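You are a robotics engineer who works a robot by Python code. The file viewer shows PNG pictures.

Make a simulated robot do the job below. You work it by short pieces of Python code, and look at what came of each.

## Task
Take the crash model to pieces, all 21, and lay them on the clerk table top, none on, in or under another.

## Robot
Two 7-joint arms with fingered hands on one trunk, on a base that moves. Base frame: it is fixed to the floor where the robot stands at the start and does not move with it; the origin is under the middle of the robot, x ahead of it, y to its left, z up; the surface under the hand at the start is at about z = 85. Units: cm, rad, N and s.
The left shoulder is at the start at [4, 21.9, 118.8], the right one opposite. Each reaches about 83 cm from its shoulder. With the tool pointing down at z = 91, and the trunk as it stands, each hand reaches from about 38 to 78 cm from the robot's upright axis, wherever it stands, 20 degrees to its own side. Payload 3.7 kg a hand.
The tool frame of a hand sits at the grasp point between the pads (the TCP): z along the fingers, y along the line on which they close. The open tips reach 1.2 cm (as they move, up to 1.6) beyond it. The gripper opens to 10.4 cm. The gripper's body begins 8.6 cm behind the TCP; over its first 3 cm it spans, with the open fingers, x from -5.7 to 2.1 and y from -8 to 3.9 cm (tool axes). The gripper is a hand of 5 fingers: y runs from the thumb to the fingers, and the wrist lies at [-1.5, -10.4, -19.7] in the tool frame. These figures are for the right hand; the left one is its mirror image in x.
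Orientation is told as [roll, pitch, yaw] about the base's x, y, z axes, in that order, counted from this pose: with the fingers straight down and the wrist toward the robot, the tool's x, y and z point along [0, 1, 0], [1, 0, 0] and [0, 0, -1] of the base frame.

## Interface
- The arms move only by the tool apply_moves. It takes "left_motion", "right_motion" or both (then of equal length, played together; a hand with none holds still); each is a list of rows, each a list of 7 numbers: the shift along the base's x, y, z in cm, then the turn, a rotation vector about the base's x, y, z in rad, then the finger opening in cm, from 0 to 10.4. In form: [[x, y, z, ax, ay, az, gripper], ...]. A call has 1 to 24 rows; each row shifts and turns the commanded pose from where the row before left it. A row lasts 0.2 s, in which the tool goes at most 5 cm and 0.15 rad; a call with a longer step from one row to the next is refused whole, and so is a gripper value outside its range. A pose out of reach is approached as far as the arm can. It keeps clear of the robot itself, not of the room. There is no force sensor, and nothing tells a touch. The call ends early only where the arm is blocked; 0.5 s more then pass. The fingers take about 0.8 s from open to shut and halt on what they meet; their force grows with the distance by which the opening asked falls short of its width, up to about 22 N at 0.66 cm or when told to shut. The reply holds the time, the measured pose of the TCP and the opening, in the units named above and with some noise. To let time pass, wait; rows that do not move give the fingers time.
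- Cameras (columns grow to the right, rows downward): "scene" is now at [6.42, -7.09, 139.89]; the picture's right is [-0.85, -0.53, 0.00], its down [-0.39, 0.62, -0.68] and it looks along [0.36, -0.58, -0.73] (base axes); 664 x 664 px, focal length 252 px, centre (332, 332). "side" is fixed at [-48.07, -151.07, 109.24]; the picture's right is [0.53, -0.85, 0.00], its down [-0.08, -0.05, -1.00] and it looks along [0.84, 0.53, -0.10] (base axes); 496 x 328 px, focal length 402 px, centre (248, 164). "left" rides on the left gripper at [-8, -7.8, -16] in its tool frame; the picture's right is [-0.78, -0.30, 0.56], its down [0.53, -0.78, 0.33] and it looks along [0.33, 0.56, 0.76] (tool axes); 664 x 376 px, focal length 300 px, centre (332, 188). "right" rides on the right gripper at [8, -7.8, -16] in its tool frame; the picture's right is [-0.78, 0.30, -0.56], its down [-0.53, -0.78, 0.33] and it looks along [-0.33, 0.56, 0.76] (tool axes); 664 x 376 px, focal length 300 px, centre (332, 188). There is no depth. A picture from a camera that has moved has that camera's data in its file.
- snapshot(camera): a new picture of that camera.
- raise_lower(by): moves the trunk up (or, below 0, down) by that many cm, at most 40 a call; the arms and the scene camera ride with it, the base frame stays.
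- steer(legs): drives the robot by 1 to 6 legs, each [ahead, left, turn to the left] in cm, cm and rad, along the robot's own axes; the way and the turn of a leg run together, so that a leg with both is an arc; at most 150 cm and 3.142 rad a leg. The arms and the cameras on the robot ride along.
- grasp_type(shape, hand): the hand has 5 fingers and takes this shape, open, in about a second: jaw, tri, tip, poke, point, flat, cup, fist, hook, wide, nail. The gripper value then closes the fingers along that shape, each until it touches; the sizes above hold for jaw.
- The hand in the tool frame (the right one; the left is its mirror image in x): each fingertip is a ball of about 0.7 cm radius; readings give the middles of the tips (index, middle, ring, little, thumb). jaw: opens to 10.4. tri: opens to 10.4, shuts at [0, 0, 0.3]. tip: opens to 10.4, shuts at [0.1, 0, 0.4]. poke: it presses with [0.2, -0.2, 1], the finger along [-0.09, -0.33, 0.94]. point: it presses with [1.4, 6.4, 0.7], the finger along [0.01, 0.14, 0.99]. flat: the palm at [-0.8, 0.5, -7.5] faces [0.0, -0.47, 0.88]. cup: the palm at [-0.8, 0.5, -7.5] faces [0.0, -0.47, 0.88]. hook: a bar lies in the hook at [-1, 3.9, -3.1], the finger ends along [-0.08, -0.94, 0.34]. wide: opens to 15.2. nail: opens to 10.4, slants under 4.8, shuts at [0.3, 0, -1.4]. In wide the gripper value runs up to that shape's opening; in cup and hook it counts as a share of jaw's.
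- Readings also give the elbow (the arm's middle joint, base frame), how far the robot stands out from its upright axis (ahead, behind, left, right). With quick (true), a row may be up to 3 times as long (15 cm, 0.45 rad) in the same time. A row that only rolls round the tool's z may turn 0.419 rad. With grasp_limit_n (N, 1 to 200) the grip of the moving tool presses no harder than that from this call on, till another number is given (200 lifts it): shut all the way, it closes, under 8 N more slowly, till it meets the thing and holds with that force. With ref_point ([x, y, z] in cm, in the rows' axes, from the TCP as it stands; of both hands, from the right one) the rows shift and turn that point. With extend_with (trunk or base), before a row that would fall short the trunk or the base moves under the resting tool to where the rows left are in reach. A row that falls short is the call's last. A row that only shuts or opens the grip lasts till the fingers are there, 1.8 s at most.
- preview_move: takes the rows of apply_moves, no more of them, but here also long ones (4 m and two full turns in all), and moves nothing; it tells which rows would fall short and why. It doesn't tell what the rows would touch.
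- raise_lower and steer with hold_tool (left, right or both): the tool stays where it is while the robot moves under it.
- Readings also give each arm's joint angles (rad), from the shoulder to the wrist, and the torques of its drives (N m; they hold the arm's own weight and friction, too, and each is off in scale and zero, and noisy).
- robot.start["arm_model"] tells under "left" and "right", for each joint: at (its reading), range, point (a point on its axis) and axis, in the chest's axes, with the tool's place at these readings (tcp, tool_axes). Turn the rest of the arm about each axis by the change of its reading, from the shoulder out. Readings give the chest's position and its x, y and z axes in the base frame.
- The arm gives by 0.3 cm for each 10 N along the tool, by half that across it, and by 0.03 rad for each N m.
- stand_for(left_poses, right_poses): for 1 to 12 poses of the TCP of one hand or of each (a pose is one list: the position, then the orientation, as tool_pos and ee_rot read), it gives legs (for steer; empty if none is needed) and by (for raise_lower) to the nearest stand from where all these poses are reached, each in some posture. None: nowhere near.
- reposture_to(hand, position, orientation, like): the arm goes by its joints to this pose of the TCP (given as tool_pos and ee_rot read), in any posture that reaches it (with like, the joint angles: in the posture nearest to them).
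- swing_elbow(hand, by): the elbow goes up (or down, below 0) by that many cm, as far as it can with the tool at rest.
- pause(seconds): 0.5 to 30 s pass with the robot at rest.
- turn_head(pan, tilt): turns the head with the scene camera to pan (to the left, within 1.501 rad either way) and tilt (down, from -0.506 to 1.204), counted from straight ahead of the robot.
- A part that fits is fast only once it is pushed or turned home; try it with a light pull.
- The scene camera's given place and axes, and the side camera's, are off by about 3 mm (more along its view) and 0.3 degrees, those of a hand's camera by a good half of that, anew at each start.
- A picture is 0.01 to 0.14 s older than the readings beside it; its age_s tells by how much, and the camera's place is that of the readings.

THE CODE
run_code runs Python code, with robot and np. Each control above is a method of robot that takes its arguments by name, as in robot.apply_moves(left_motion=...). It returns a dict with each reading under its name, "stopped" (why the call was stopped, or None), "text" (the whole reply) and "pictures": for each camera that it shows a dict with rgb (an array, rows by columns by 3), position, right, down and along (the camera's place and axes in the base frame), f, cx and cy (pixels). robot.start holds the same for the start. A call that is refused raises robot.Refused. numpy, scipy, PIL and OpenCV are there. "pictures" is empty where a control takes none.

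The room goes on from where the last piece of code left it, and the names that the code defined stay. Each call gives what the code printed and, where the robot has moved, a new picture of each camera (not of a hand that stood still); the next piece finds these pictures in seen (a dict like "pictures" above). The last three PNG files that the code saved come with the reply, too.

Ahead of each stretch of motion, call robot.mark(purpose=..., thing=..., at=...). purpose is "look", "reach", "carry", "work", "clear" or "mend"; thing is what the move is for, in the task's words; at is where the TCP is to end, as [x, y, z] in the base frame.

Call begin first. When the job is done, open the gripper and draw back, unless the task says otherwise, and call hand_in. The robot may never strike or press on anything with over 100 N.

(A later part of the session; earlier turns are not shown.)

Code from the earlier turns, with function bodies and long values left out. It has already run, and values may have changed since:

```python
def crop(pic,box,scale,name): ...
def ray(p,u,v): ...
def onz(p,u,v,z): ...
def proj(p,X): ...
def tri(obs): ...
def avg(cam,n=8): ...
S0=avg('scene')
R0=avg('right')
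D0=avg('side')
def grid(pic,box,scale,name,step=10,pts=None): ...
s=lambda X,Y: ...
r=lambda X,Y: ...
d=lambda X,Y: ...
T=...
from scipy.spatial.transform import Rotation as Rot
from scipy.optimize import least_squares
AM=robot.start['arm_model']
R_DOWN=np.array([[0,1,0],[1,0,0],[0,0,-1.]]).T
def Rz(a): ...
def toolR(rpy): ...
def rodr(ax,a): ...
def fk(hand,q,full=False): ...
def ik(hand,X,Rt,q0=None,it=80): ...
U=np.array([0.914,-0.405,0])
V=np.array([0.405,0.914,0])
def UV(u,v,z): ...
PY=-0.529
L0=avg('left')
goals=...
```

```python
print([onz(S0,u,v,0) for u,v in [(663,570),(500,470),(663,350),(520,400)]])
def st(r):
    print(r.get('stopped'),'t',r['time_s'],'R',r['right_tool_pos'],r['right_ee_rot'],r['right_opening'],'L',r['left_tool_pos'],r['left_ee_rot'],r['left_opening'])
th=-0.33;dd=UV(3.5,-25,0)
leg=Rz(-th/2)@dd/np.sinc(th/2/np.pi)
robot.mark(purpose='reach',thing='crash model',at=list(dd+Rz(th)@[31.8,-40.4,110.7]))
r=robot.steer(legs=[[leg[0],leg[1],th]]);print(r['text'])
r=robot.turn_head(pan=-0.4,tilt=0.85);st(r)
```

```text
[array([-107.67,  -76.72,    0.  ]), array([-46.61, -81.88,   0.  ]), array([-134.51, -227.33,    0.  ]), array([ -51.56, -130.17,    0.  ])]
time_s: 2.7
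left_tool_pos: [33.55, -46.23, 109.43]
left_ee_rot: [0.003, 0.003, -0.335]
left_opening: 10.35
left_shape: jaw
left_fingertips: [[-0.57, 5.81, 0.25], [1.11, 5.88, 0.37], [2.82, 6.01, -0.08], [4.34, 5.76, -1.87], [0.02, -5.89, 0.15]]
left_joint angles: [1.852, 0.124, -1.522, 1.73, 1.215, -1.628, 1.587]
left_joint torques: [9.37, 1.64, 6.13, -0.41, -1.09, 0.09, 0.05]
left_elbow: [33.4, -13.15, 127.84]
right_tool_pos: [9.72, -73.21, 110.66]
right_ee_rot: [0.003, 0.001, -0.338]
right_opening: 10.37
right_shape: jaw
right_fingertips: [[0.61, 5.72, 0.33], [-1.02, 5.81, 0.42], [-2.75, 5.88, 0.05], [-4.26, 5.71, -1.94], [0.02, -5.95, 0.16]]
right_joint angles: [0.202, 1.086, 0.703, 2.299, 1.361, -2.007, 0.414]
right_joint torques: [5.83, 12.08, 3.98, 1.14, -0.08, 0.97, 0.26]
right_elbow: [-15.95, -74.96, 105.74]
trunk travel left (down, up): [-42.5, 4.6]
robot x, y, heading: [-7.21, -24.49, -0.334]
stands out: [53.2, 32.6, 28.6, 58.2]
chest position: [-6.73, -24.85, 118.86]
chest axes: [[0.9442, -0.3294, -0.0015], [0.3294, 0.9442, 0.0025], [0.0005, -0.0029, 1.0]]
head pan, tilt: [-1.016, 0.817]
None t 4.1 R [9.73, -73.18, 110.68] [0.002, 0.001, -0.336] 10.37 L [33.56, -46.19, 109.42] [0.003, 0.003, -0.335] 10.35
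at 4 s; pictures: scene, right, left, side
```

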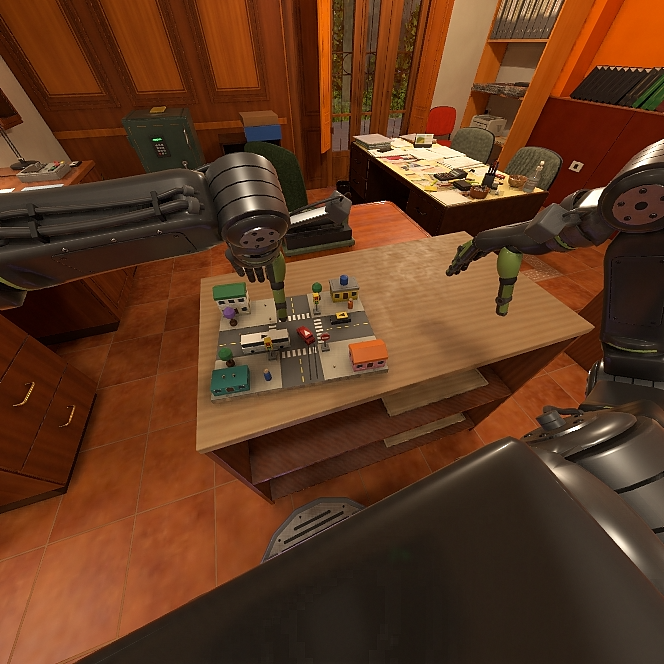

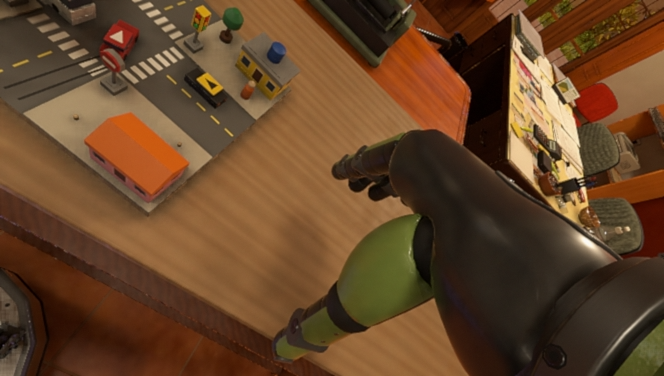

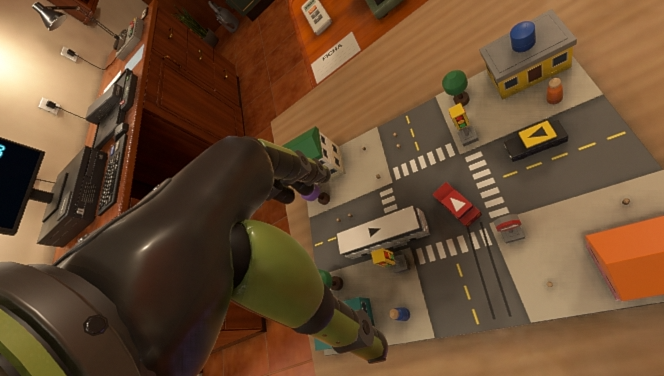

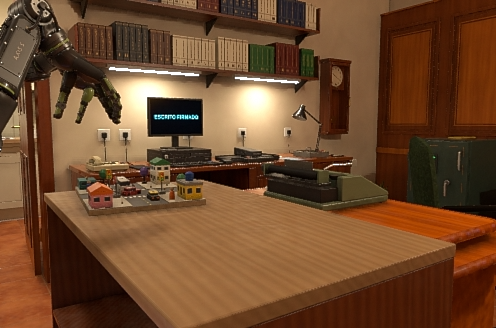

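```python
S1=avg('scene');R1=avg('right');L1=avg('left')
grid(L1,(420,10,664,200),5.5,'a.png',20)
grid(L1,(280,110,560,360),5,'b.png',20)
grid(R1,(0,0,310,220),4.5,'c.png',20)
```

```text
at 4 s; pictures: a.png, b.png, c.png
```

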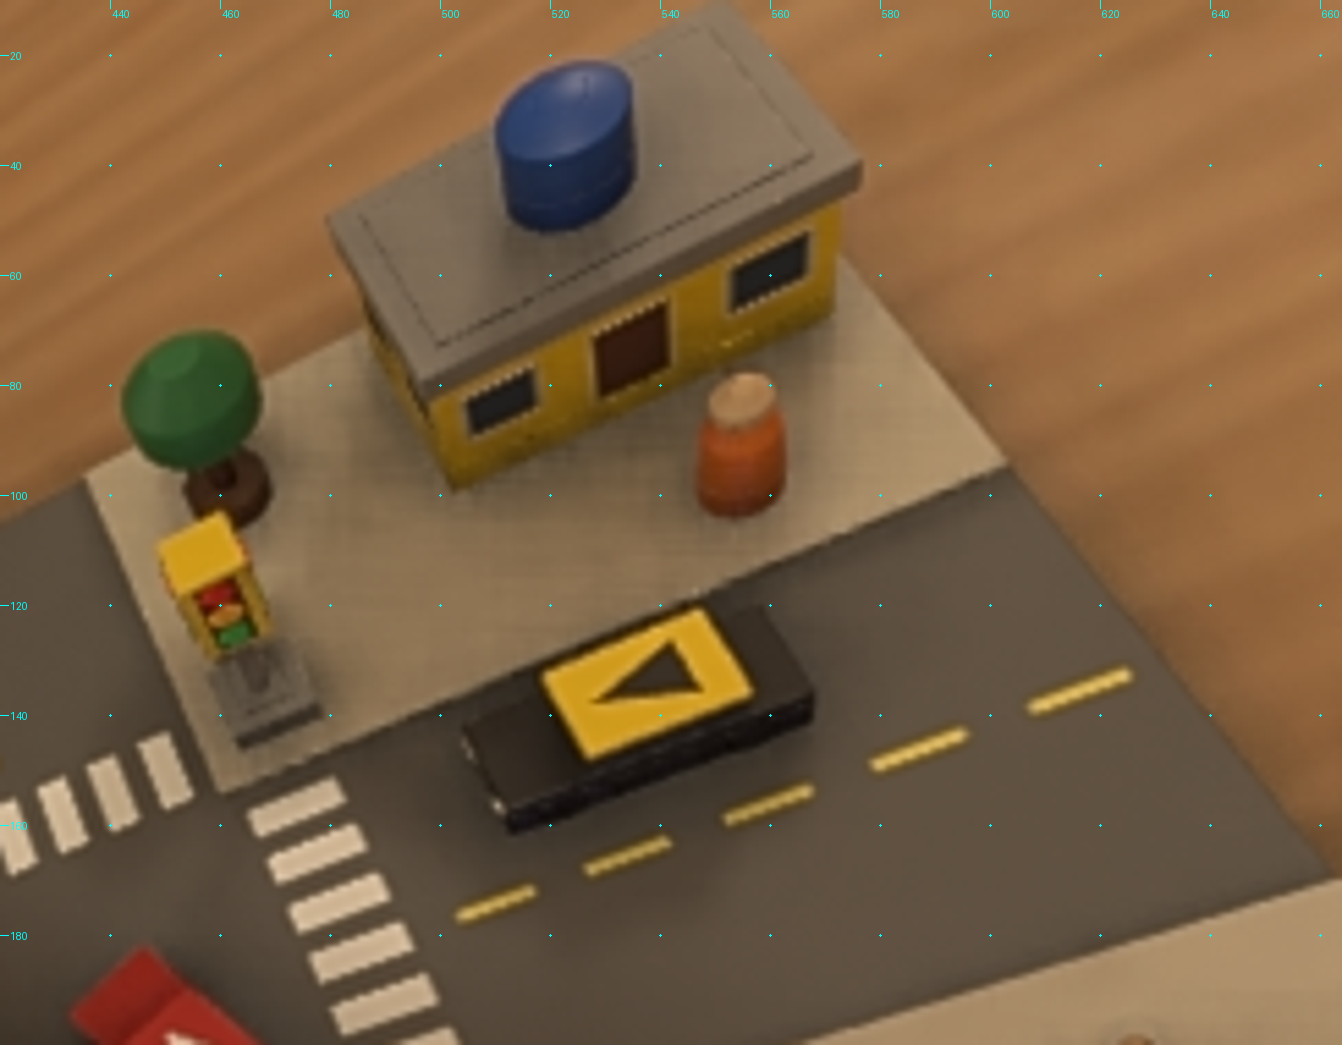

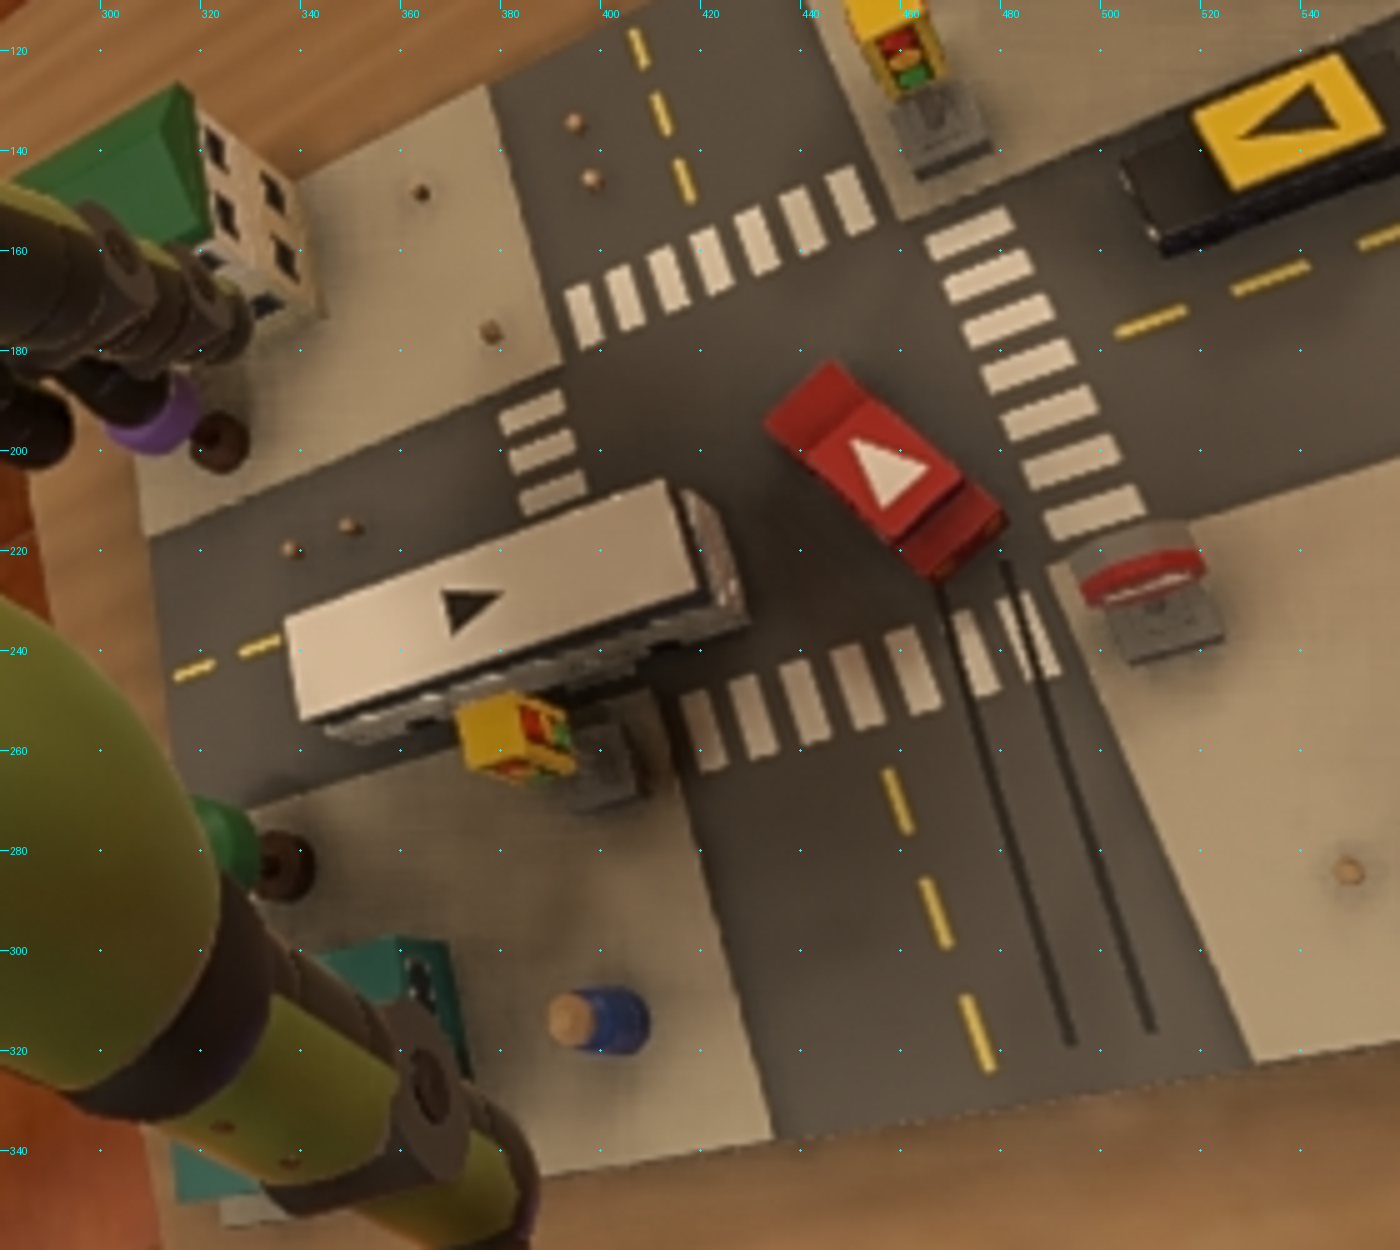

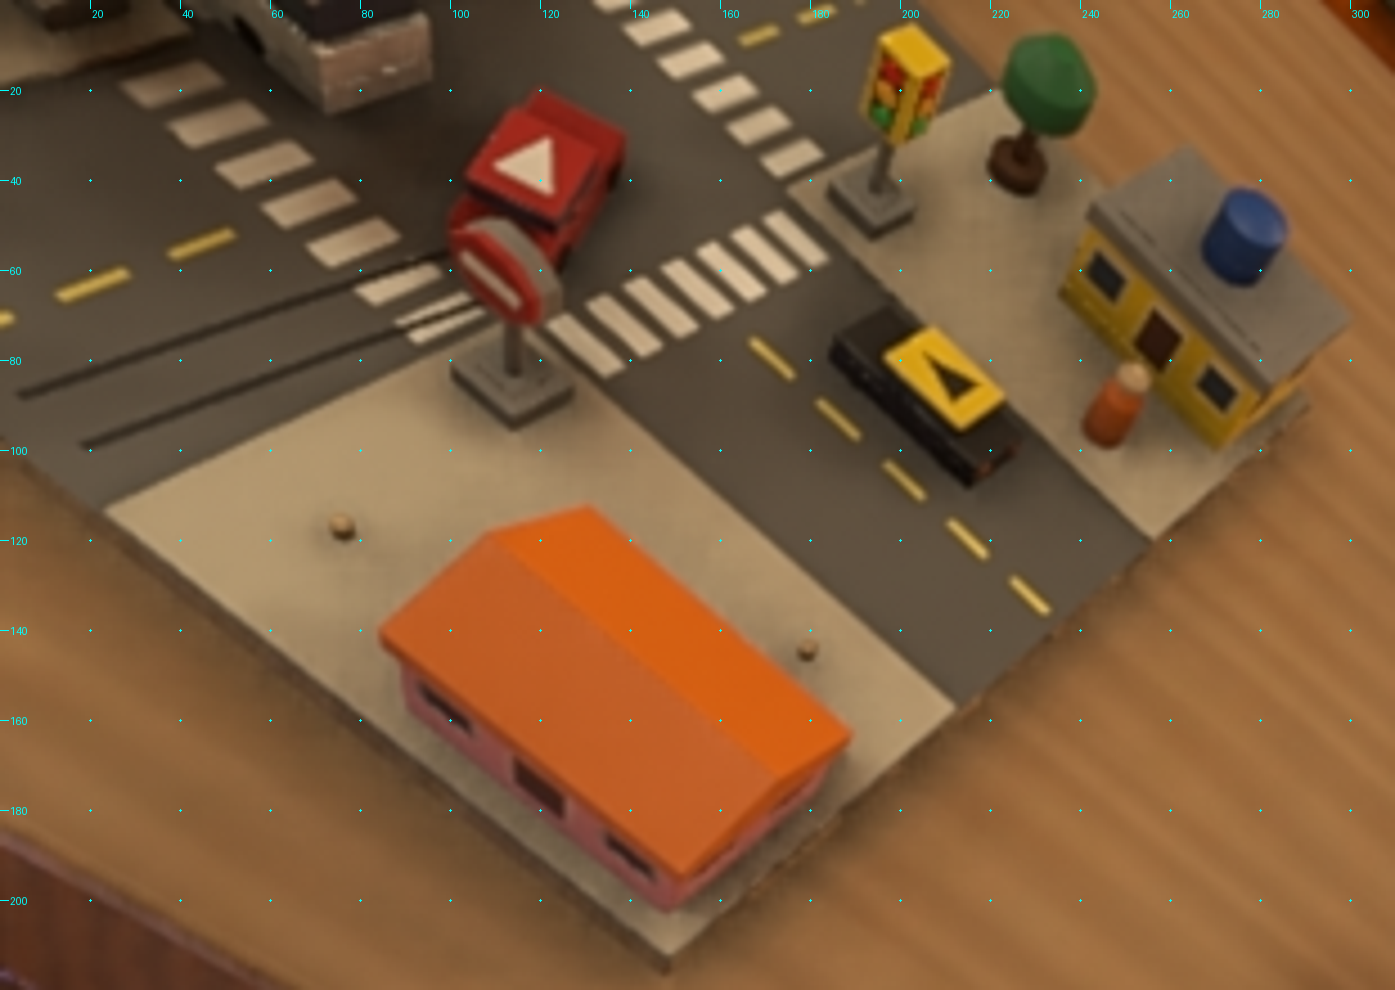

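```python
grid(S1,(200,265,400,410),7,'a.png',10)
```

```text
at 4 s; pictures: a.png
```

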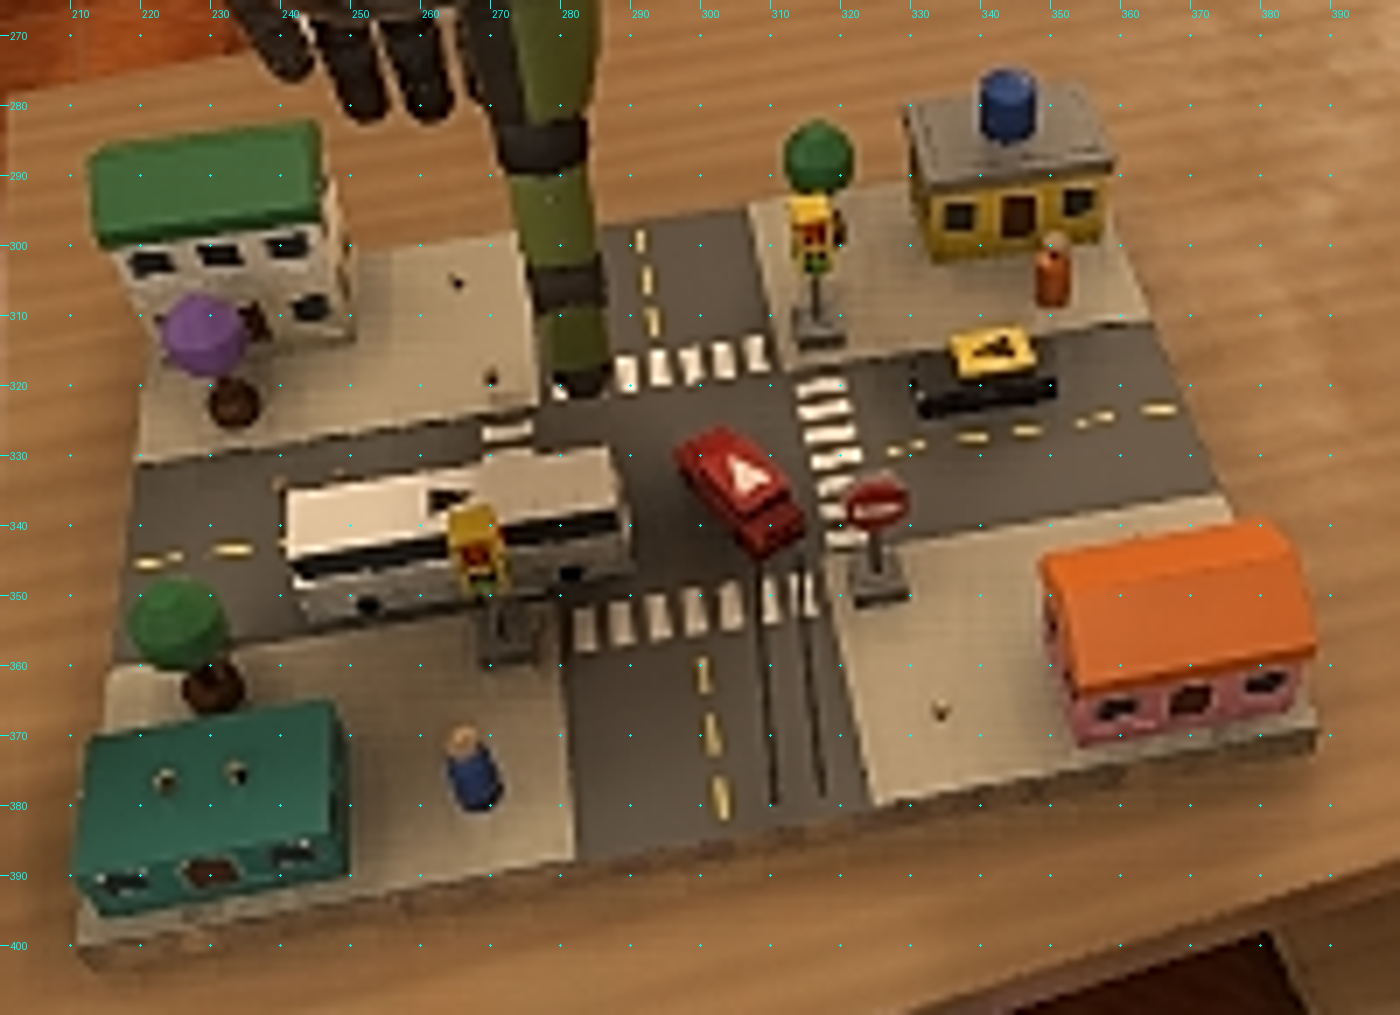

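```python
VIEW={'s':(S0,'scene',225,250,7),'r':(R0,'right',140,90,6),'d':(D0,'side',70,150,9),'S':(S1,'scene',200,265,7),'La':(L1,'left',420,10,5.5),'Lb':(L1,'left',280,110,5),'R':(R1,'right',0,0,4.5)}
PL={ # (ia,ib): index 0 = road edge, 1 = plate edge, with sign
(-2,2):dict(s=(302,880),r=(58,585),d=(48,330),S=(78,945),Lb=(220,1226)),
(-2,-2):dict(s=(1243,500),d=(167,543),R=(668,957),S=(1316,728)),
(2,-2):dict(R=(1309,400),d=(1222,440)),
(-1,2):dict(s=(213,675),r=(537,404),S=(110,666)),
(1,2):dict(s=(150,511),r=(850,284),S=(136,464),Lb=(147,538)),
(-2,1):dict(s=(700,717),r=(472,1256),S=(574,859),Lb=(773,1139)),
(-2,-1):dict(s=(932,630),S=(875,806),Lb=(1255,1064),R=(103,511)),
(-1,-2):dict(s=(1104,356),d=(562,505),S=(1223,495),R=(957,708),La=(1335,880)),
(1,-2):dict(s=(981,238),S=(1150,320),R=(1153,541),La=(1008,465)),
(2,-1):dict(s=(598,214),S=(748,204),La=(85,476),R=(997,88)),
(2,1):dict(s=(415,266),Lb=(487,85)),
(1,1):dict(s=(500,395),r=(1150,772),Lb=(563,362),S=(540,405)),
(1,-1):dict(La=(222,793),R=(787,189),S=(786,370)),
(-1,-1):dict(Lb=(1048,566)),
}
FREE={
'tl2':dict(s=(708,170),d=(822,192),La=(202,552),R=(913,52),S=(810,205)),
'tl1':dict(s=(550,458),r=(912,885),d=(349,180),Lb=(490,733),S=(471,522)),
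'treeP':dict(s=(198,375),r=(1055,310),d=(665,193),S=(204,335)),
'treeG':dict(s=(302,594),r=(607,505),S=(178,623)),
'treeG2':dict(s=(678,148),La=(192,398),R=(1049,84),S=(819,157)),
'figB':dict(s=(593,636),r=(574,1025),d=(170,290),Lb=(572,1019),S=(462,740)),
'figO':dict(s=(897,175),d=(918,352),La=(742,400),R=(1133,378),S=(1057,243)),
}
CAMS=['scene','right','left','side']
def corr(p,e):
    q=dict(p);M=np.stack([p['right'],p['down'],p['along']],1)
    u,_,vt=np.linalg.svd(M);M=u@vt
    q['position']=p['position']+M@e[:3];M=M@Rot.from_rotvec(e[3:]).as_matrix()
    q['right'],q['down'],q['along']=M.T;return q
def plpt(g,k):
    x,y,z,yaw,wa,A,wb,B=g
    a=np.sign(k[0])*(wa if abs(k[0])==1 else A);b=np.sign(k[1])*(wb if abs(k[1])==1 else B)
    return np.array([x,y,z])+Rz(yaw)@[a,b,0]
pics=[S0,R0,D0,S1,L1,R1]
def unpack(x):
    E={c:x[8+6*i:14+6*i] for i,c in enumerate(CAMS)};F=x[32:32+3*len(FREE)].reshape(-1,3);W=x[32+3*len(FREE):].reshape(-1,6)
    return x[:8],E,F,W
def res(x,show=False):
    g,E,F,W=unpack(x);out=[]
    C={k:corr(v[0],E[v[1]]+W[[id(p) for p in pics].index(id(v[0]))]) for k,v in VIEW.items()}
    for name,X,o in [(k,plpt(g,k),o) for k,o in PL.items()]+[(k,F[i],o) for i,(k,o) in enumerate(FREE.items())]:
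        for k,(a,b) in o.items():
            v=VIEW[k];e=proj(C[k],X)-[v[2]+a/v[4],v[3]+b/v[4]];out+=list(e/0.4)
            if show and np.abs(e).max()>0.7: print(name,k,e)
    for c in CAMS:
        k=1 if c in('scene','side') else 0.55
        out+=list(E[c][:3]/(np.array([.2,.2,.4])*k))+list(E[c][3:]/(0.004*k))
    out+=list((W/[.03,.03,.03,.0007,.0007,.0007]).ravel())
    return np.array(out)
x0=np.r_[40,-53,87.3,-0.529,5.2,15.5,5.2,20.5,np.zeros(24),np.concatenate([tri([(VIEW[k][0],VIEW[k][2]+a/VIEW[k][4],VIEW[k][3]+b/VIEW[k][4]) for k,(a,b) in o.items()])[0] for o in FREE.values()]),np.zeros(36)]
sol=least_squares(res,x0,loss='soft_l1');G,E,F,W=unpack(sol.x);res(sol.x,True)
np.set_printoptions(precision=3)
print(G);print(E);print(W)
def toP(X): return Rz(-G[3])@(np.asarray(X)-G[:3])
def frP(a,b,h): return G[:3]+Rz(G[3])@[a,b,h]
for k,f in zip(FREE,F): print(k,f,toP(f))
```

```text
(-2, 2) r [ 0.8  -0.22]
(-1, -2) s [-0.81 -0.32]
(1, -2) R [-0.82 -0.26]
(2, -1) s [ 0.41 -0.73]
(2, -1) R [ 1.44 -0.34]
(1, -1) R [-0.72  0.36]
figO s [0.14 1.09]
[ 40.515 -53.499  86.963  -0.532   5.01   15.861   5.02   20.827]
{'scene': array([ 0.107,  0.429, -0.167, -0.001, -0.   , -0.005]), 'right': array([ 0.057,  0.036, -0.001,  0.001,  0.001, -0.002]), 'left': array([ 0.053, -0.066, -0.174,  0.001,  0.   , -0.003]), 'side': array([ 0.083,  0.011,  0.294, -0.004,  0.   , -0.001])}
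[[ 0.008  0.007 -0.003 -0.     0.     0.   ]
 [ 0.025 -0.013  0.014  0.     0.001  0.   ]
 [ 0.002  0.     0.001 -0.     0.    -0.   ]
 [-0.006 -0.003  0.002  0.    -0.    -0.   ]
 [ 0.004 -0.004 -0.003  0.     0.    -0.   ]
 [-0.018  0.017 -0.014 -0.    -0.    -0.   ]]
tl2 [ 42.869 -62.81   94.049] [ 6.754 -6.828  7.086]
tl1 [ 38.066 -44.141  93.894] [-6.859  6.82   6.931]
treeP [ 55.104 -42.351  91.467] [ 6.912 17.01   4.504]
treeG [ 43.075 -35.292  91.442] [-7.036 16.987  4.479]
treeG2 [ 47.47  -66.888  91.474] [12.788 -8.006  4.511]
figB [ 33.529 -40.144  90.144] [-12.798   7.961   3.181]
figO [ 37.961 -71.711  90.177] [  7.043 -16.989   3.214]
at 4 s; pictures: none, as the robot has not moved
```

```python
np.set_printoptions(precision=2)
C={k:corr(v[0],E[v[1]]+W[[id(p) for p in pics].index(id(v[0]))]) for k,v in VIEW.items()}
def ob(k,a,b): v=VIEW[k];return (C[k],v[2]+a/v[4],v[3]+b/v[4])
def T(name,**o):
    X,e=tri([ob(k,*v) for k,v in o.items()]);print(name,toP(X),np.abs(e).max());return toP(X)
def H(name,h,k,a,b): print(name,toP(onz(*ob(k,a,b),G[2]+h)))
T('roofY nl',La=(424,383),R=(1088,207),S=(920,183))
T('roofY nr',La=(862,158),R=(1268,388),S=(1113,160),s=(929,106))
T('roofY fl',La=(326,218),R=(1186,145),S=(902,106))
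T('roofY fr',La=(718,-3),R=(1353,320),)
T('roofY nr low',La=(860,188),R=(1262,405))
T('Y nl bot',La=(452,492),R=(1059,294),S=(932,262))
T('Y nr bot',La=(833,313),R=(1219,451),S=(1103,240))
T('tank top',La=(567,105),R=(1252,212),S=(1007,84),d=(1075,195))
T('taxi roof1',La=(542,680),R=(934,326),S=(950,335))
T('taxi roof2',La=(590,760),R=(884,357),S=(959,376))
T('taxi roof3',La=(754,692),R=(962,431),S=(1035,365))
T('taxi roof4',La=(703,607),R=(1006,395),S=(1024,326))
T('taxi nl',La=(510,815),R=(830,341))
T('taxi nr',La=(814,690),R=(972,468))
T('red tri',Lb=(850,437),R=(552,138))
T('red tri',Lb=(884,510),R=(494,167))
T('red tri',Lb=(930,467),R=(553,197))
T('red fl',Lb=(763,423),R=(540,90))
T('red fr',Lb=(834,360),R=(627,136))
H('red rl',1.6,'Lb',930,572);H('red rr',1.6,'Lb',1000,508)
T('bus A',s=(340,483),r=(876,541),Lb=(284,620),S=(286,491))
T('bus B',s=(365,535),r=(778,590),Lb=(301,720),S=(287,558))
T('bus C',s=(637,440),r=(1042,1024),Lb=(699,588),S=(618,510))
T('bus D',s=(606,398),r=(1128,955),Lb=(664,479),S=(608,448))
T('stop',s=(864,388),d=(403,270),R=(505,272),S=(875,503),Lb=(1140,565))
T('stop base',R=(513,377),Lb=(1160,610),S=(877,572))
T('teal nl',r=(142,553),S=(77,870),s=(303,820))
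T('teal fl',r=(388,458),S=(88,738),s=(257,710))
T('teal fr',r=(576,771),S=(331,700),s=(452,637),Lb=(395,935))
T('teal nr',r=(346,903),S=(347,832),s=(512,735))
T('teal peg1',s=(349,720),r=(345,610),S=(166,778))
T('teal peg2',s=(406,698),r=(400,708),S=(238,770))
T('pink eave nl',R=(378,633),S=(1070,688),s=(1088,482))
T('pink eave nr',R=(682,868),S=(1315,648),s=(1250,418))
T('pink eave fr',R=(852,735))  if 0 else None
T('pink ridge l',R=(490,535),S=(1056,590),s=(1062,398))
T('pink ridge r',R=(778,783),S=(1296,554),s=(1211,355))
T('pink nr bot',R=(668,912),S=(1296,707))
T('white ridge r',Lb=(160,160),S=(319,157),s=(260,200))
T('white eave fr',Lb=(178,82),S=(316,121),s=(247,175))
T('white eave nr',Lb=(208,235),S=(323,213),s=(279,250))
T('white eave nl',S=(98,240),s=(92,297),r=(1120,130))
T('white bot nr',S=(352,338),s=(300,372),r=(1140,478))
H('white bot fr',0,'Lb',326,316)
T('NR bottom',R=(667,974),S=(1313,752),d=(168,589),s=(1241,522))
T('NL bottom',S=(82,969),s=(306,905),r=(52,600))
cs=corr(S0,E['scene']);cS=C['S'];cr=C['r'];cd=C['d']
print(tri([(cs,273,421),(cr,39,210),(cd,44,193),(cS,196,451)]))
print(tri([(cs,202,285),(cr,351,71),(cS,201,279),(C['La'],272,119)]))
print(tri([(cs,529,267),(cS,594,326)]))
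grid(C['R'],(110,170,190,230),14,'a.png',10);grid(C['d'],(70,175,215,220),9,'b.png',10)
```

```text
roofY nl [ 10.06 -12.03   4.57] 1.5
roofY nr [  9.83 -20.23   4.87] 0.9
roofY fl [ 15.4  -12.09   4.79] 0.4
roofY fr [ 15.75 -20.29   4.55] 0.1
roofY nr low [ 10.13 -20.4    3.66] 0.5
Y nl bot [ 10.13 -12.34   0.16] 0.6
Y nr bot [ 10.1  -20.09   0.19] 0.4
tank top [ 12.47 -16.1    7.56] 1.2
taxi roof1 [  3.55 -11.78   2.11] 0.9
taxi roof2 [  1.44 -11.76   1.93] 0.7
taxi roof3 [  1.53 -14.83   1.83] 0.2
taxi roof4 [  3.55 -14.81   2.15] 0.2
taxi nl [  1.29 -10.15   0.91] 0.3
taxi nr [  1.29 -15.77   1.21] 0.7
red tri [-1.06 -2.18  2.09] 0.4
red tri [-3.09 -2.34  2.11] 0.7
red tri [-2.45 -3.63  2.04] 0.4
red fl [ 0.56 -0.13  1.06] 0.5
red fr [ 1.42 -2.35  1.21] 0.2
red rl [-4.78 -2.73  1.6 ]
red rr [-3.83 -4.67  1.6 ]
bus A [-1.12 13.78  3.69] 0.4
bus B [-3.99 13.8   3.42] 0.3
bus C [-4.01  2.14  3.44] 0.5
bus D [-1.05  2.19  3.5 ] 0.4
stop [-7.08 -6.8   5.29] 0.9
stop base [-6.87 -6.85  0.94] 0.5
teal nl [-14.95  20.06   2.51] 1.0
teal fl [-10.    20.07   2.86] 0.4
teal fr [-9.92 12.44  2.69] 0.4
teal nr [-14.88  12.13   2.16] 1.9
teal peg1 [-12.53  17.3    3.48] 0.4
teal peg2 [-12.55  15.12   3.4 ] 0.4
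pink eave nl [-15.37 -12.02   4.4 ] 1.3
pink eave nr [-15.35 -20.16   4.48] 1.0
pink ridge l [-12.78 -12.2    6.49] 1.8
pink ridge r [-12.54 -20.22   5.72] 0.7
pink nr bot [-15.21 -20.11   0.58] 0.8
white ridge r [11.49 12.07  8.9 ] 2.3
white eave fr [14.95 12.    7.95] 0.7
white eave nr [ 9.73 12.06  7.35] 0.7
white eave nl [ 9.02 19.94  8.03] 0.8
white bot nr [10.14 12.39  0.35] 0.5
white bot fr [10.18 12.45  0.  ]
NR bottom [-15.96 -20.89  -1.36] 1.0
NL bottom [-16.05  20.93  -1.08] 1.0
(array([ 30.15, -20.29,  85.02]), [array([-0.8, -2. ]), array([-2.7,  0.5]), array([-0.6,  0.6]), array([0.1, 0.3])])
(array([ 85.64, -44.94,  84.45]), [array([-1. , -0.1]), array([0.7, 1. ]), array([ 0.5, -0.6]), array([0.2, 1.7])])
(array([ -14.15, -122.01,   84.43]), [array([-0.2, -0.1]), array([0.2, 0.2])])
at 4 s; pictures: a.png, b.png
```

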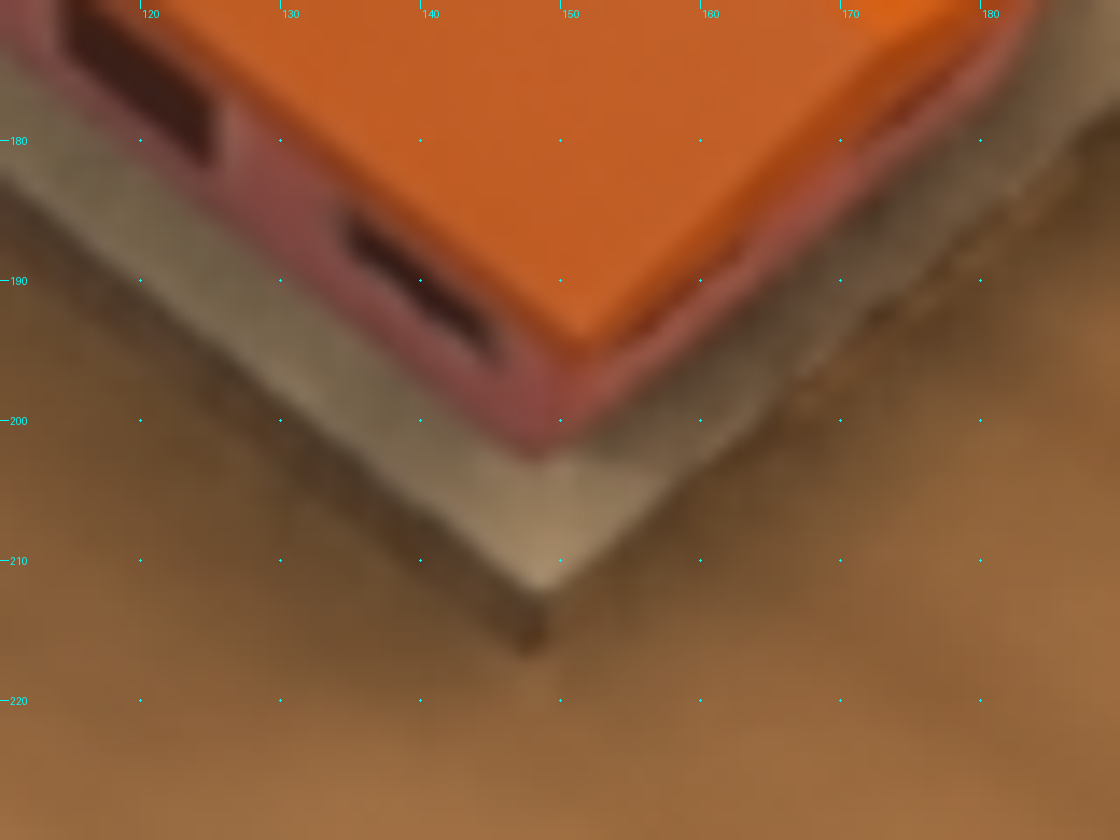

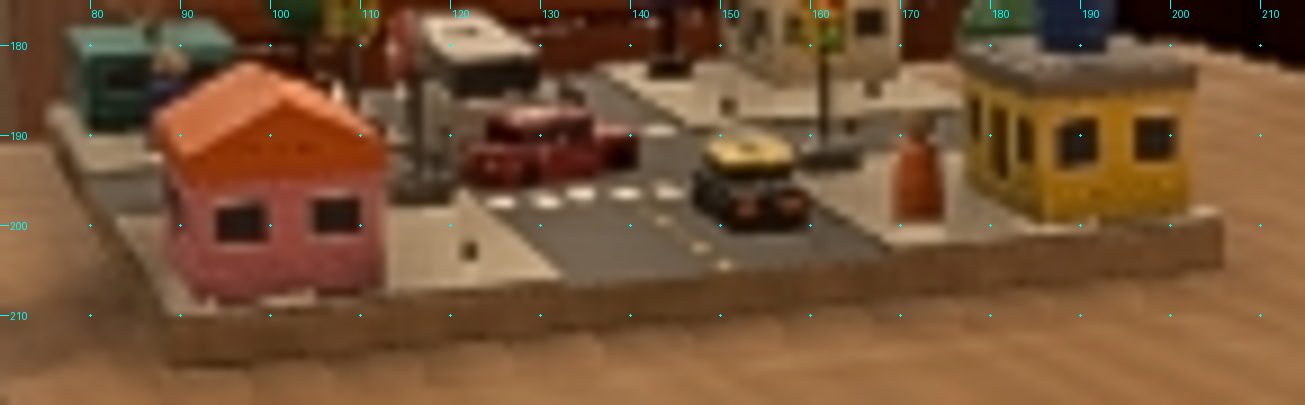

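```python
robot.mark(purpose='reach',thing='traffic light',at=list(frP(-6.8,6.8,5.7)))
r=robot.grasp_type(shape='tri',hand='right');print(r['text'])
D1=avg('side');S2=avg('scene')
grid(D1,(0,30,140,150),8,'a.png',10);grid(S2,(430,190,600,330),7,'b.png',10)
print(onz(S1,68,490,0),onz(S1,100,375,0))
```

```text
time_s: 5.0
left_tool_pos: [33.55, -46.19, 109.42]
left_ee_rot: [0.003, 0.003, -0.335]
left_opening: 10.35
left_shape: jaw
left_fingertips: [[-0.57, 5.81, 0.25], [1.11, 5.88, 0.37], [2.82, 6.01, -0.08], [4.34, 5.76, -1.87], [0.02, -5.89, 0.15]]
left_joint angles: [1.852, 0.122, -1.522, 1.73, 1.215, -1.628, 1.587]
left_joint torques: [9.63, 0.46, 5.86, -1.7, -1.13, -0.08, 0.03]
left_elbow: [33.4, -13.15, 127.84]
right_tool_pos: [9.73, -73.17, 110.68]
right_ee_rot: [0.002, 0.001, -0.336]
right_opening: 10.18
right_shape: tri
right_fingertips: [[0.8, 5.74, 0.28], [-0.95, 5.87, 0.45], [-2.54, -0.72, -5.03], [-3.66, -0.91, -5.56], [0.02, -5.95, 0.16]]
right_joint angles: [0.202, 1.086, 0.705, 2.299, 1.361, -2.007, 0.412]
right_joint torques: [5.4, 11.72, 4.17, 0.69, -0.21, 0.86, 0.16]
right_elbow: [-15.65, -74.92, 105.82]
trunk travel left (down, up): [-42.5, 4.6]
robot x, y, heading: [-7.21, -24.48, -0.334]
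stands out: [53.2, 32.6, 28.6, 58.1]
chest position: [-6.7, -24.8, 118.86]
chest axes: [[0.9442, -0.3293, -0.0015], [0.3293, 0.9442, 0.0021], [0.0007, -0.0025, 1.0]]
head pan, tilt: [-0.401, 0.852]
[101.81  47.62   0.  ] [164.17  22.21   0.  ]
at 5 s; pictures: scene, side, a.png, b.png
```

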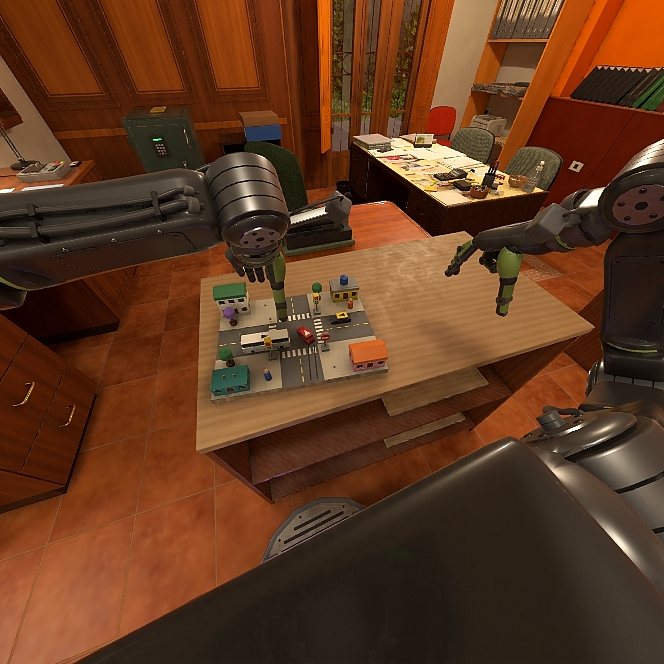

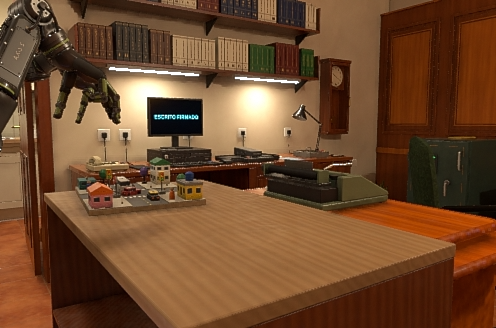

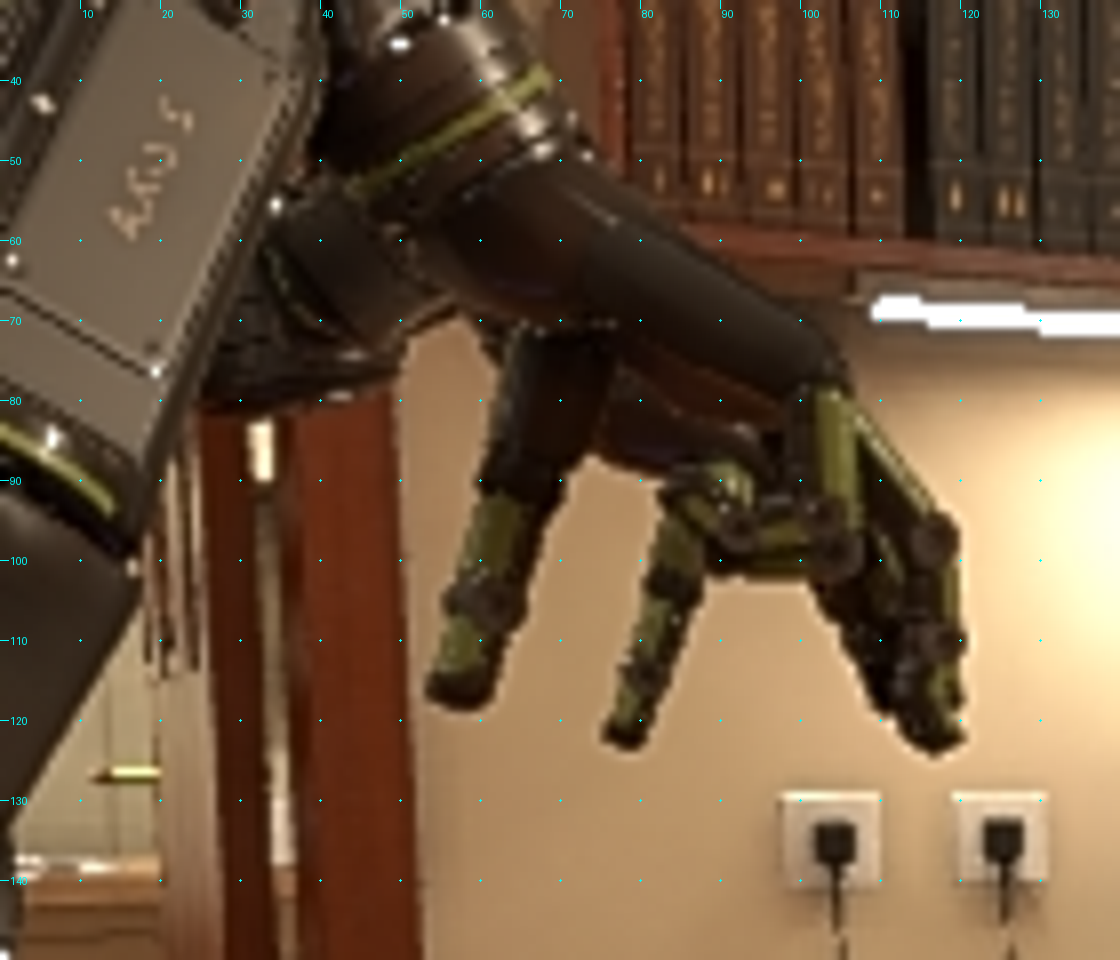

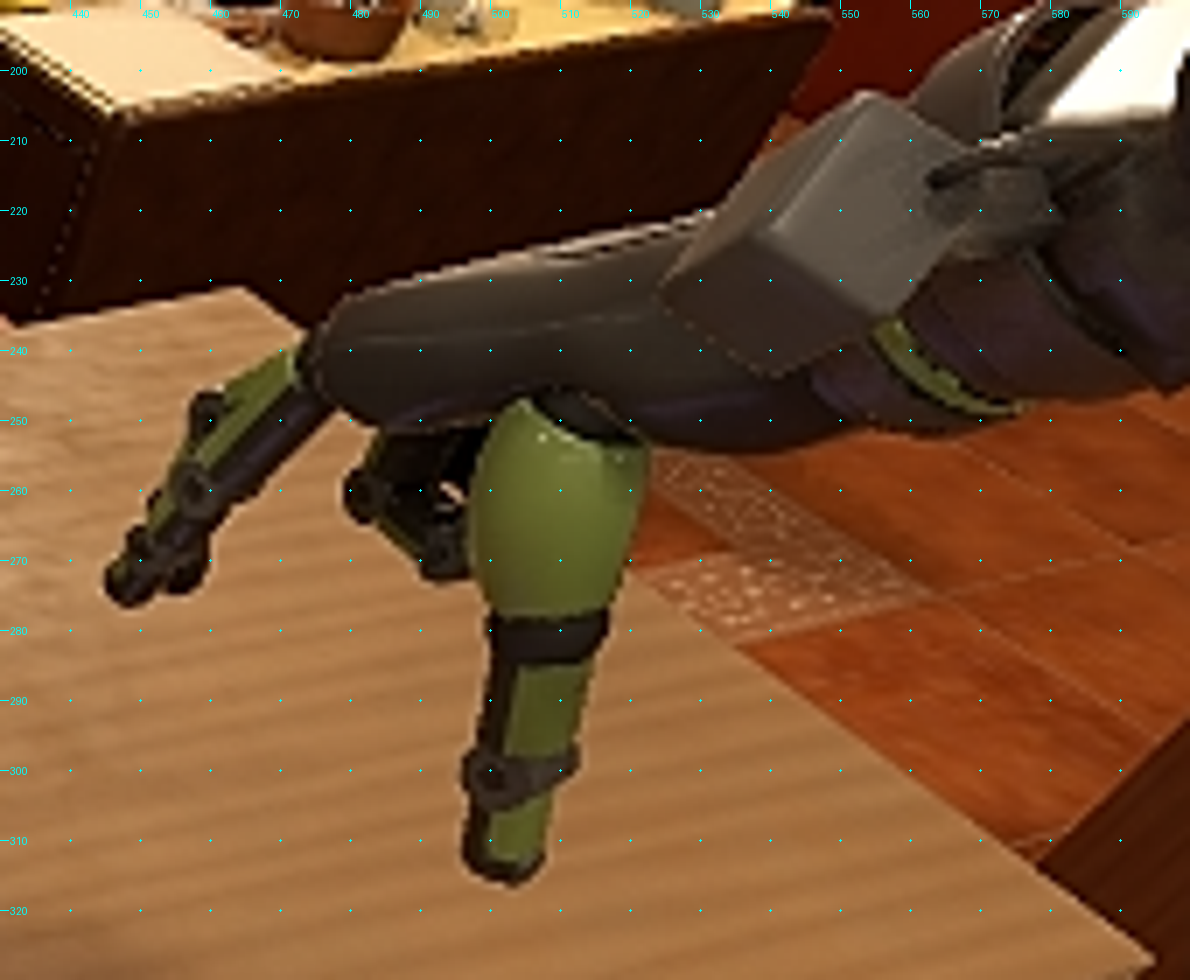

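```python
LAST=r
def pose(h,r=None):
    r=r or LAST;return np.array(r[h+'_tool_pos'],float),Rot.from_euler('xyz',r[h+'_ee_rot'])
def dense(wps,rad):
    wps=[np.array(w,float) for w in wps];pts=[wps[0]]
    for i in range(1,len(wps)-1):
        a,b,c=wps[i-1:i+2];l1=np.linalg.norm(b-a);l2=np.linalg.norm(c-b)
        rr=rad[i-1] if hasattr(rad,'__len__') else rad
        r1,r2=rr if hasattr(rr,'__len__') else (rr,rr)
        r1=min(r1,l1*(1 if i==1 else .5));r2=min(r2,l2*(1 if i==len(wps)-2 else .5))
        p=b+(a-b)/max(l1,1e-9)*r1;q=b+(c-b)/max(l2,1e-9)*r2
        for t in np.linspace(0,1,25): pts.append((1-t)**2*p+2*t*(1-t)*b+t*t*q)
    pts.append(wps[-1]);pts=np.array(pts)
    s=np.r_[0,np.cumsum(np.linalg.norm(np.diff(pts,axis=0),axis=1))]
    return pts,s
def plan(h,wps,rpy=None,g=None,rad=5,v0=1.2,v1=0.8,vmax=4.8,acc=1.3,n=None,gwin=(0.15,0.7),rwin=(0.1,0.85),start=None,g0=None):
    p0,R0_=start or pose(h)
    pts,s=dense([p0]+list(wps),rad);L=s[-1]
    ss=np.linspace(0,L,400)
    v=np.minimum(vmax,np.minimum(np.sqrt(v0**2+2*acc*ss),np.sqrt(v1**2+2*acc*(L-ss))))
    t=np.r_[0,np.cumsum(np.diff(ss)/(0.5*(v[1:]+v[:-1])))]
    rv=np.zeros(3) if rpy is None else (Rot.from_euler('xyz',rpy)*R0_.inv()).as_rotvec()
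    N=max(int(np.ceil(t[-1])),int(np.ceil(np.linalg.norm(rv)/0.14/(rwin[1]-rwin[0]))),1) if n is None else n
    si=np.interp(np.linspace(0,t[-1],N+1),t,ss)
    Pn=np.stack([np.interp(si,s,pts[:,k]) for k in range(3)],1)
    f=np.linspace(0,1,N+1);fr=np.clip((f-rwin[0])/(rwin[1]-rwin[0]),0,1)
    g0=GC[h] if g0 is None else g0;g=g0 if g is None else g
    fg=np.clip((f-gwin[0])/(gwin[1]-gwin[0]),0,1)
    return [list(map(float,np.r_[Pn[i+1]-Pn[i],rv*(fr[i+1]-fr[i]),g0+(g-g0)*fg[i+1]])) for i in range(N)]
GC={'left':10.4,'right':10.4}
def go(right=None,left=None,**kw):
    global LAST
    a={}
    if right is not None: a['right_motion']=right
    if left is not None: a['left_motion']=left
    LAST=robot.apply_moves(**a,**kw)
    if right is not None: GC['right']=right[-1][6]
    if left is not None: GC['left']=left[-1][6]
    p,R=pose('right')
    print(LAST.get('stopped'),'t',LAST['time_s'],'P',toP(p),'rot',LAST['right_ee_rot'],'open',LAST['right_opening'],'tips',LAST['right_fingertips'][0],LAST['right_fingertips'][1],LAST['right_fingertips'][4])
    return LAST
PY=G[3]
tgt=frP(-6.8,6.8,11)
rr=plan('right',[frP(-6.8,6.8,19),tgt],[0,0,PY],3.2,rad=[(20,6)],v0=0.6,acc=0.9)
ll=plan('left',[[38,-1,108]],[0,0,-0.6],v0=2,acc=2,n=len(rr))
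print(np.array(rr),np.array(ll))
print(robot.preview_move(right_motion=rr,left_motion=ll)['text'])
```

```text
[[ 0.69  0.7  -0.11 -0.   -0.   -0.   10.4 ]
 [ 1.26  1.29 -0.21 -0.   -0.   -0.01 10.4 ]
 [ 1.83  1.87 -0.3  -0.   -0.   -0.02  9.56]
 [ 2.41  2.46 -0.4  -0.   -0.   -0.02  8.62]
 [ 2.97  3.04 -0.49 -0.   -0.   -0.02  7.69]
 [ 3.19  3.26 -0.53 -0.   -0.   -0.02  6.75]
 [ 3.19  3.26 -0.54 -0.   -0.   -0.02  5.82]
 [ 3.18  3.25 -0.69 -0.   -0.   -0.02  4.88]
 [ 3.14  3.21 -0.96 -0.   -0.   -0.02  3.95]
 [ 2.95  3.01 -1.35 -0.   -0.   -0.02  3.2 ]
 [ 2.23  2.27 -1.77 -0.   -0.   -0.02  3.2 ]
 [ 1.2   1.22 -2.2  -0.   -0.   -0.02  3.2 ]
 [ 0.14  0.15 -1.98 -0.   -0.   -0.    3.2 ]
 [ 0.    0.   -1.18 -0.   -0.   -0.    3.2 ]] [[ 0.21  2.1  -0.07 -0.   -0.   -0.   10.4 ]
 [ 0.32  3.25 -0.1  -0.   -0.   -0.02 10.4 ]
 [ 0.36  3.65 -0.11 -0.   -0.   -0.03 10.4 ]
 [ 0.36  3.65 -0.11 -0.   -0.   -0.03 10.4 ]
 [ 0.36  3.65 -0.11 -0.   -0.   -0.03 10.4 ]
 [ 0.36  3.65 -0.11 -0.   -0.   -0.03 10.4 ]
 [ 0.36  3.65 -0.11 -0.   -0.   -0.03 10.4 ]
 [ 0.36  3.65 -0.11 -0.   -0.   -0.03 10.4 ]
 [ 0.36  3.65 -0.11 -0.   -0.   -0.03 10.4 ]
 [ 0.36  3.65 -0.11 -0.   -0.   -0.03 10.4 ]
 [ 0.36  3.65 -0.11 -0.   -0.   -0.03 10.4 ]
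 [ 0.34  3.43 -0.11 -0.   -0.   -0.02 10.4 ]
 [ 0.23  2.35 -0.07 -0.   -0.   -0.   10.4 ]
 [ 0.12  1.19 -0.04 -0.   -0.   -0.   10.4 ]]
right hand would fall short: row 10, 11, 12, 13 (row 10: joint 1, 2 at its end (1 is at the shoulder); short by 1.3 cm and 0.0 rad; the last pose is in reach with the trunk moved by -20.0 cm; with extend_with the robot looks for a place from which the rows are in reach)
left fingertips at the last pose, as now bent (base frame): [[42.5, -4.8, 108.0], [43.6, -3.4, 107.9], [44.6, -2.1, 108.3], [45.2, -0.6, 110.2], [33.2, 2.4, 108.0]]
right fingertips at the last pose, as now bent (base frame): [[43.5, -46.2, 97.7], [42.7, -47.7, 97.6], [36.1, -45.7, 103.1], [35.4, -46.7, 103.7], [33.0, -41.0, 97.8]]
at 5 s; pictures: scene, side
```

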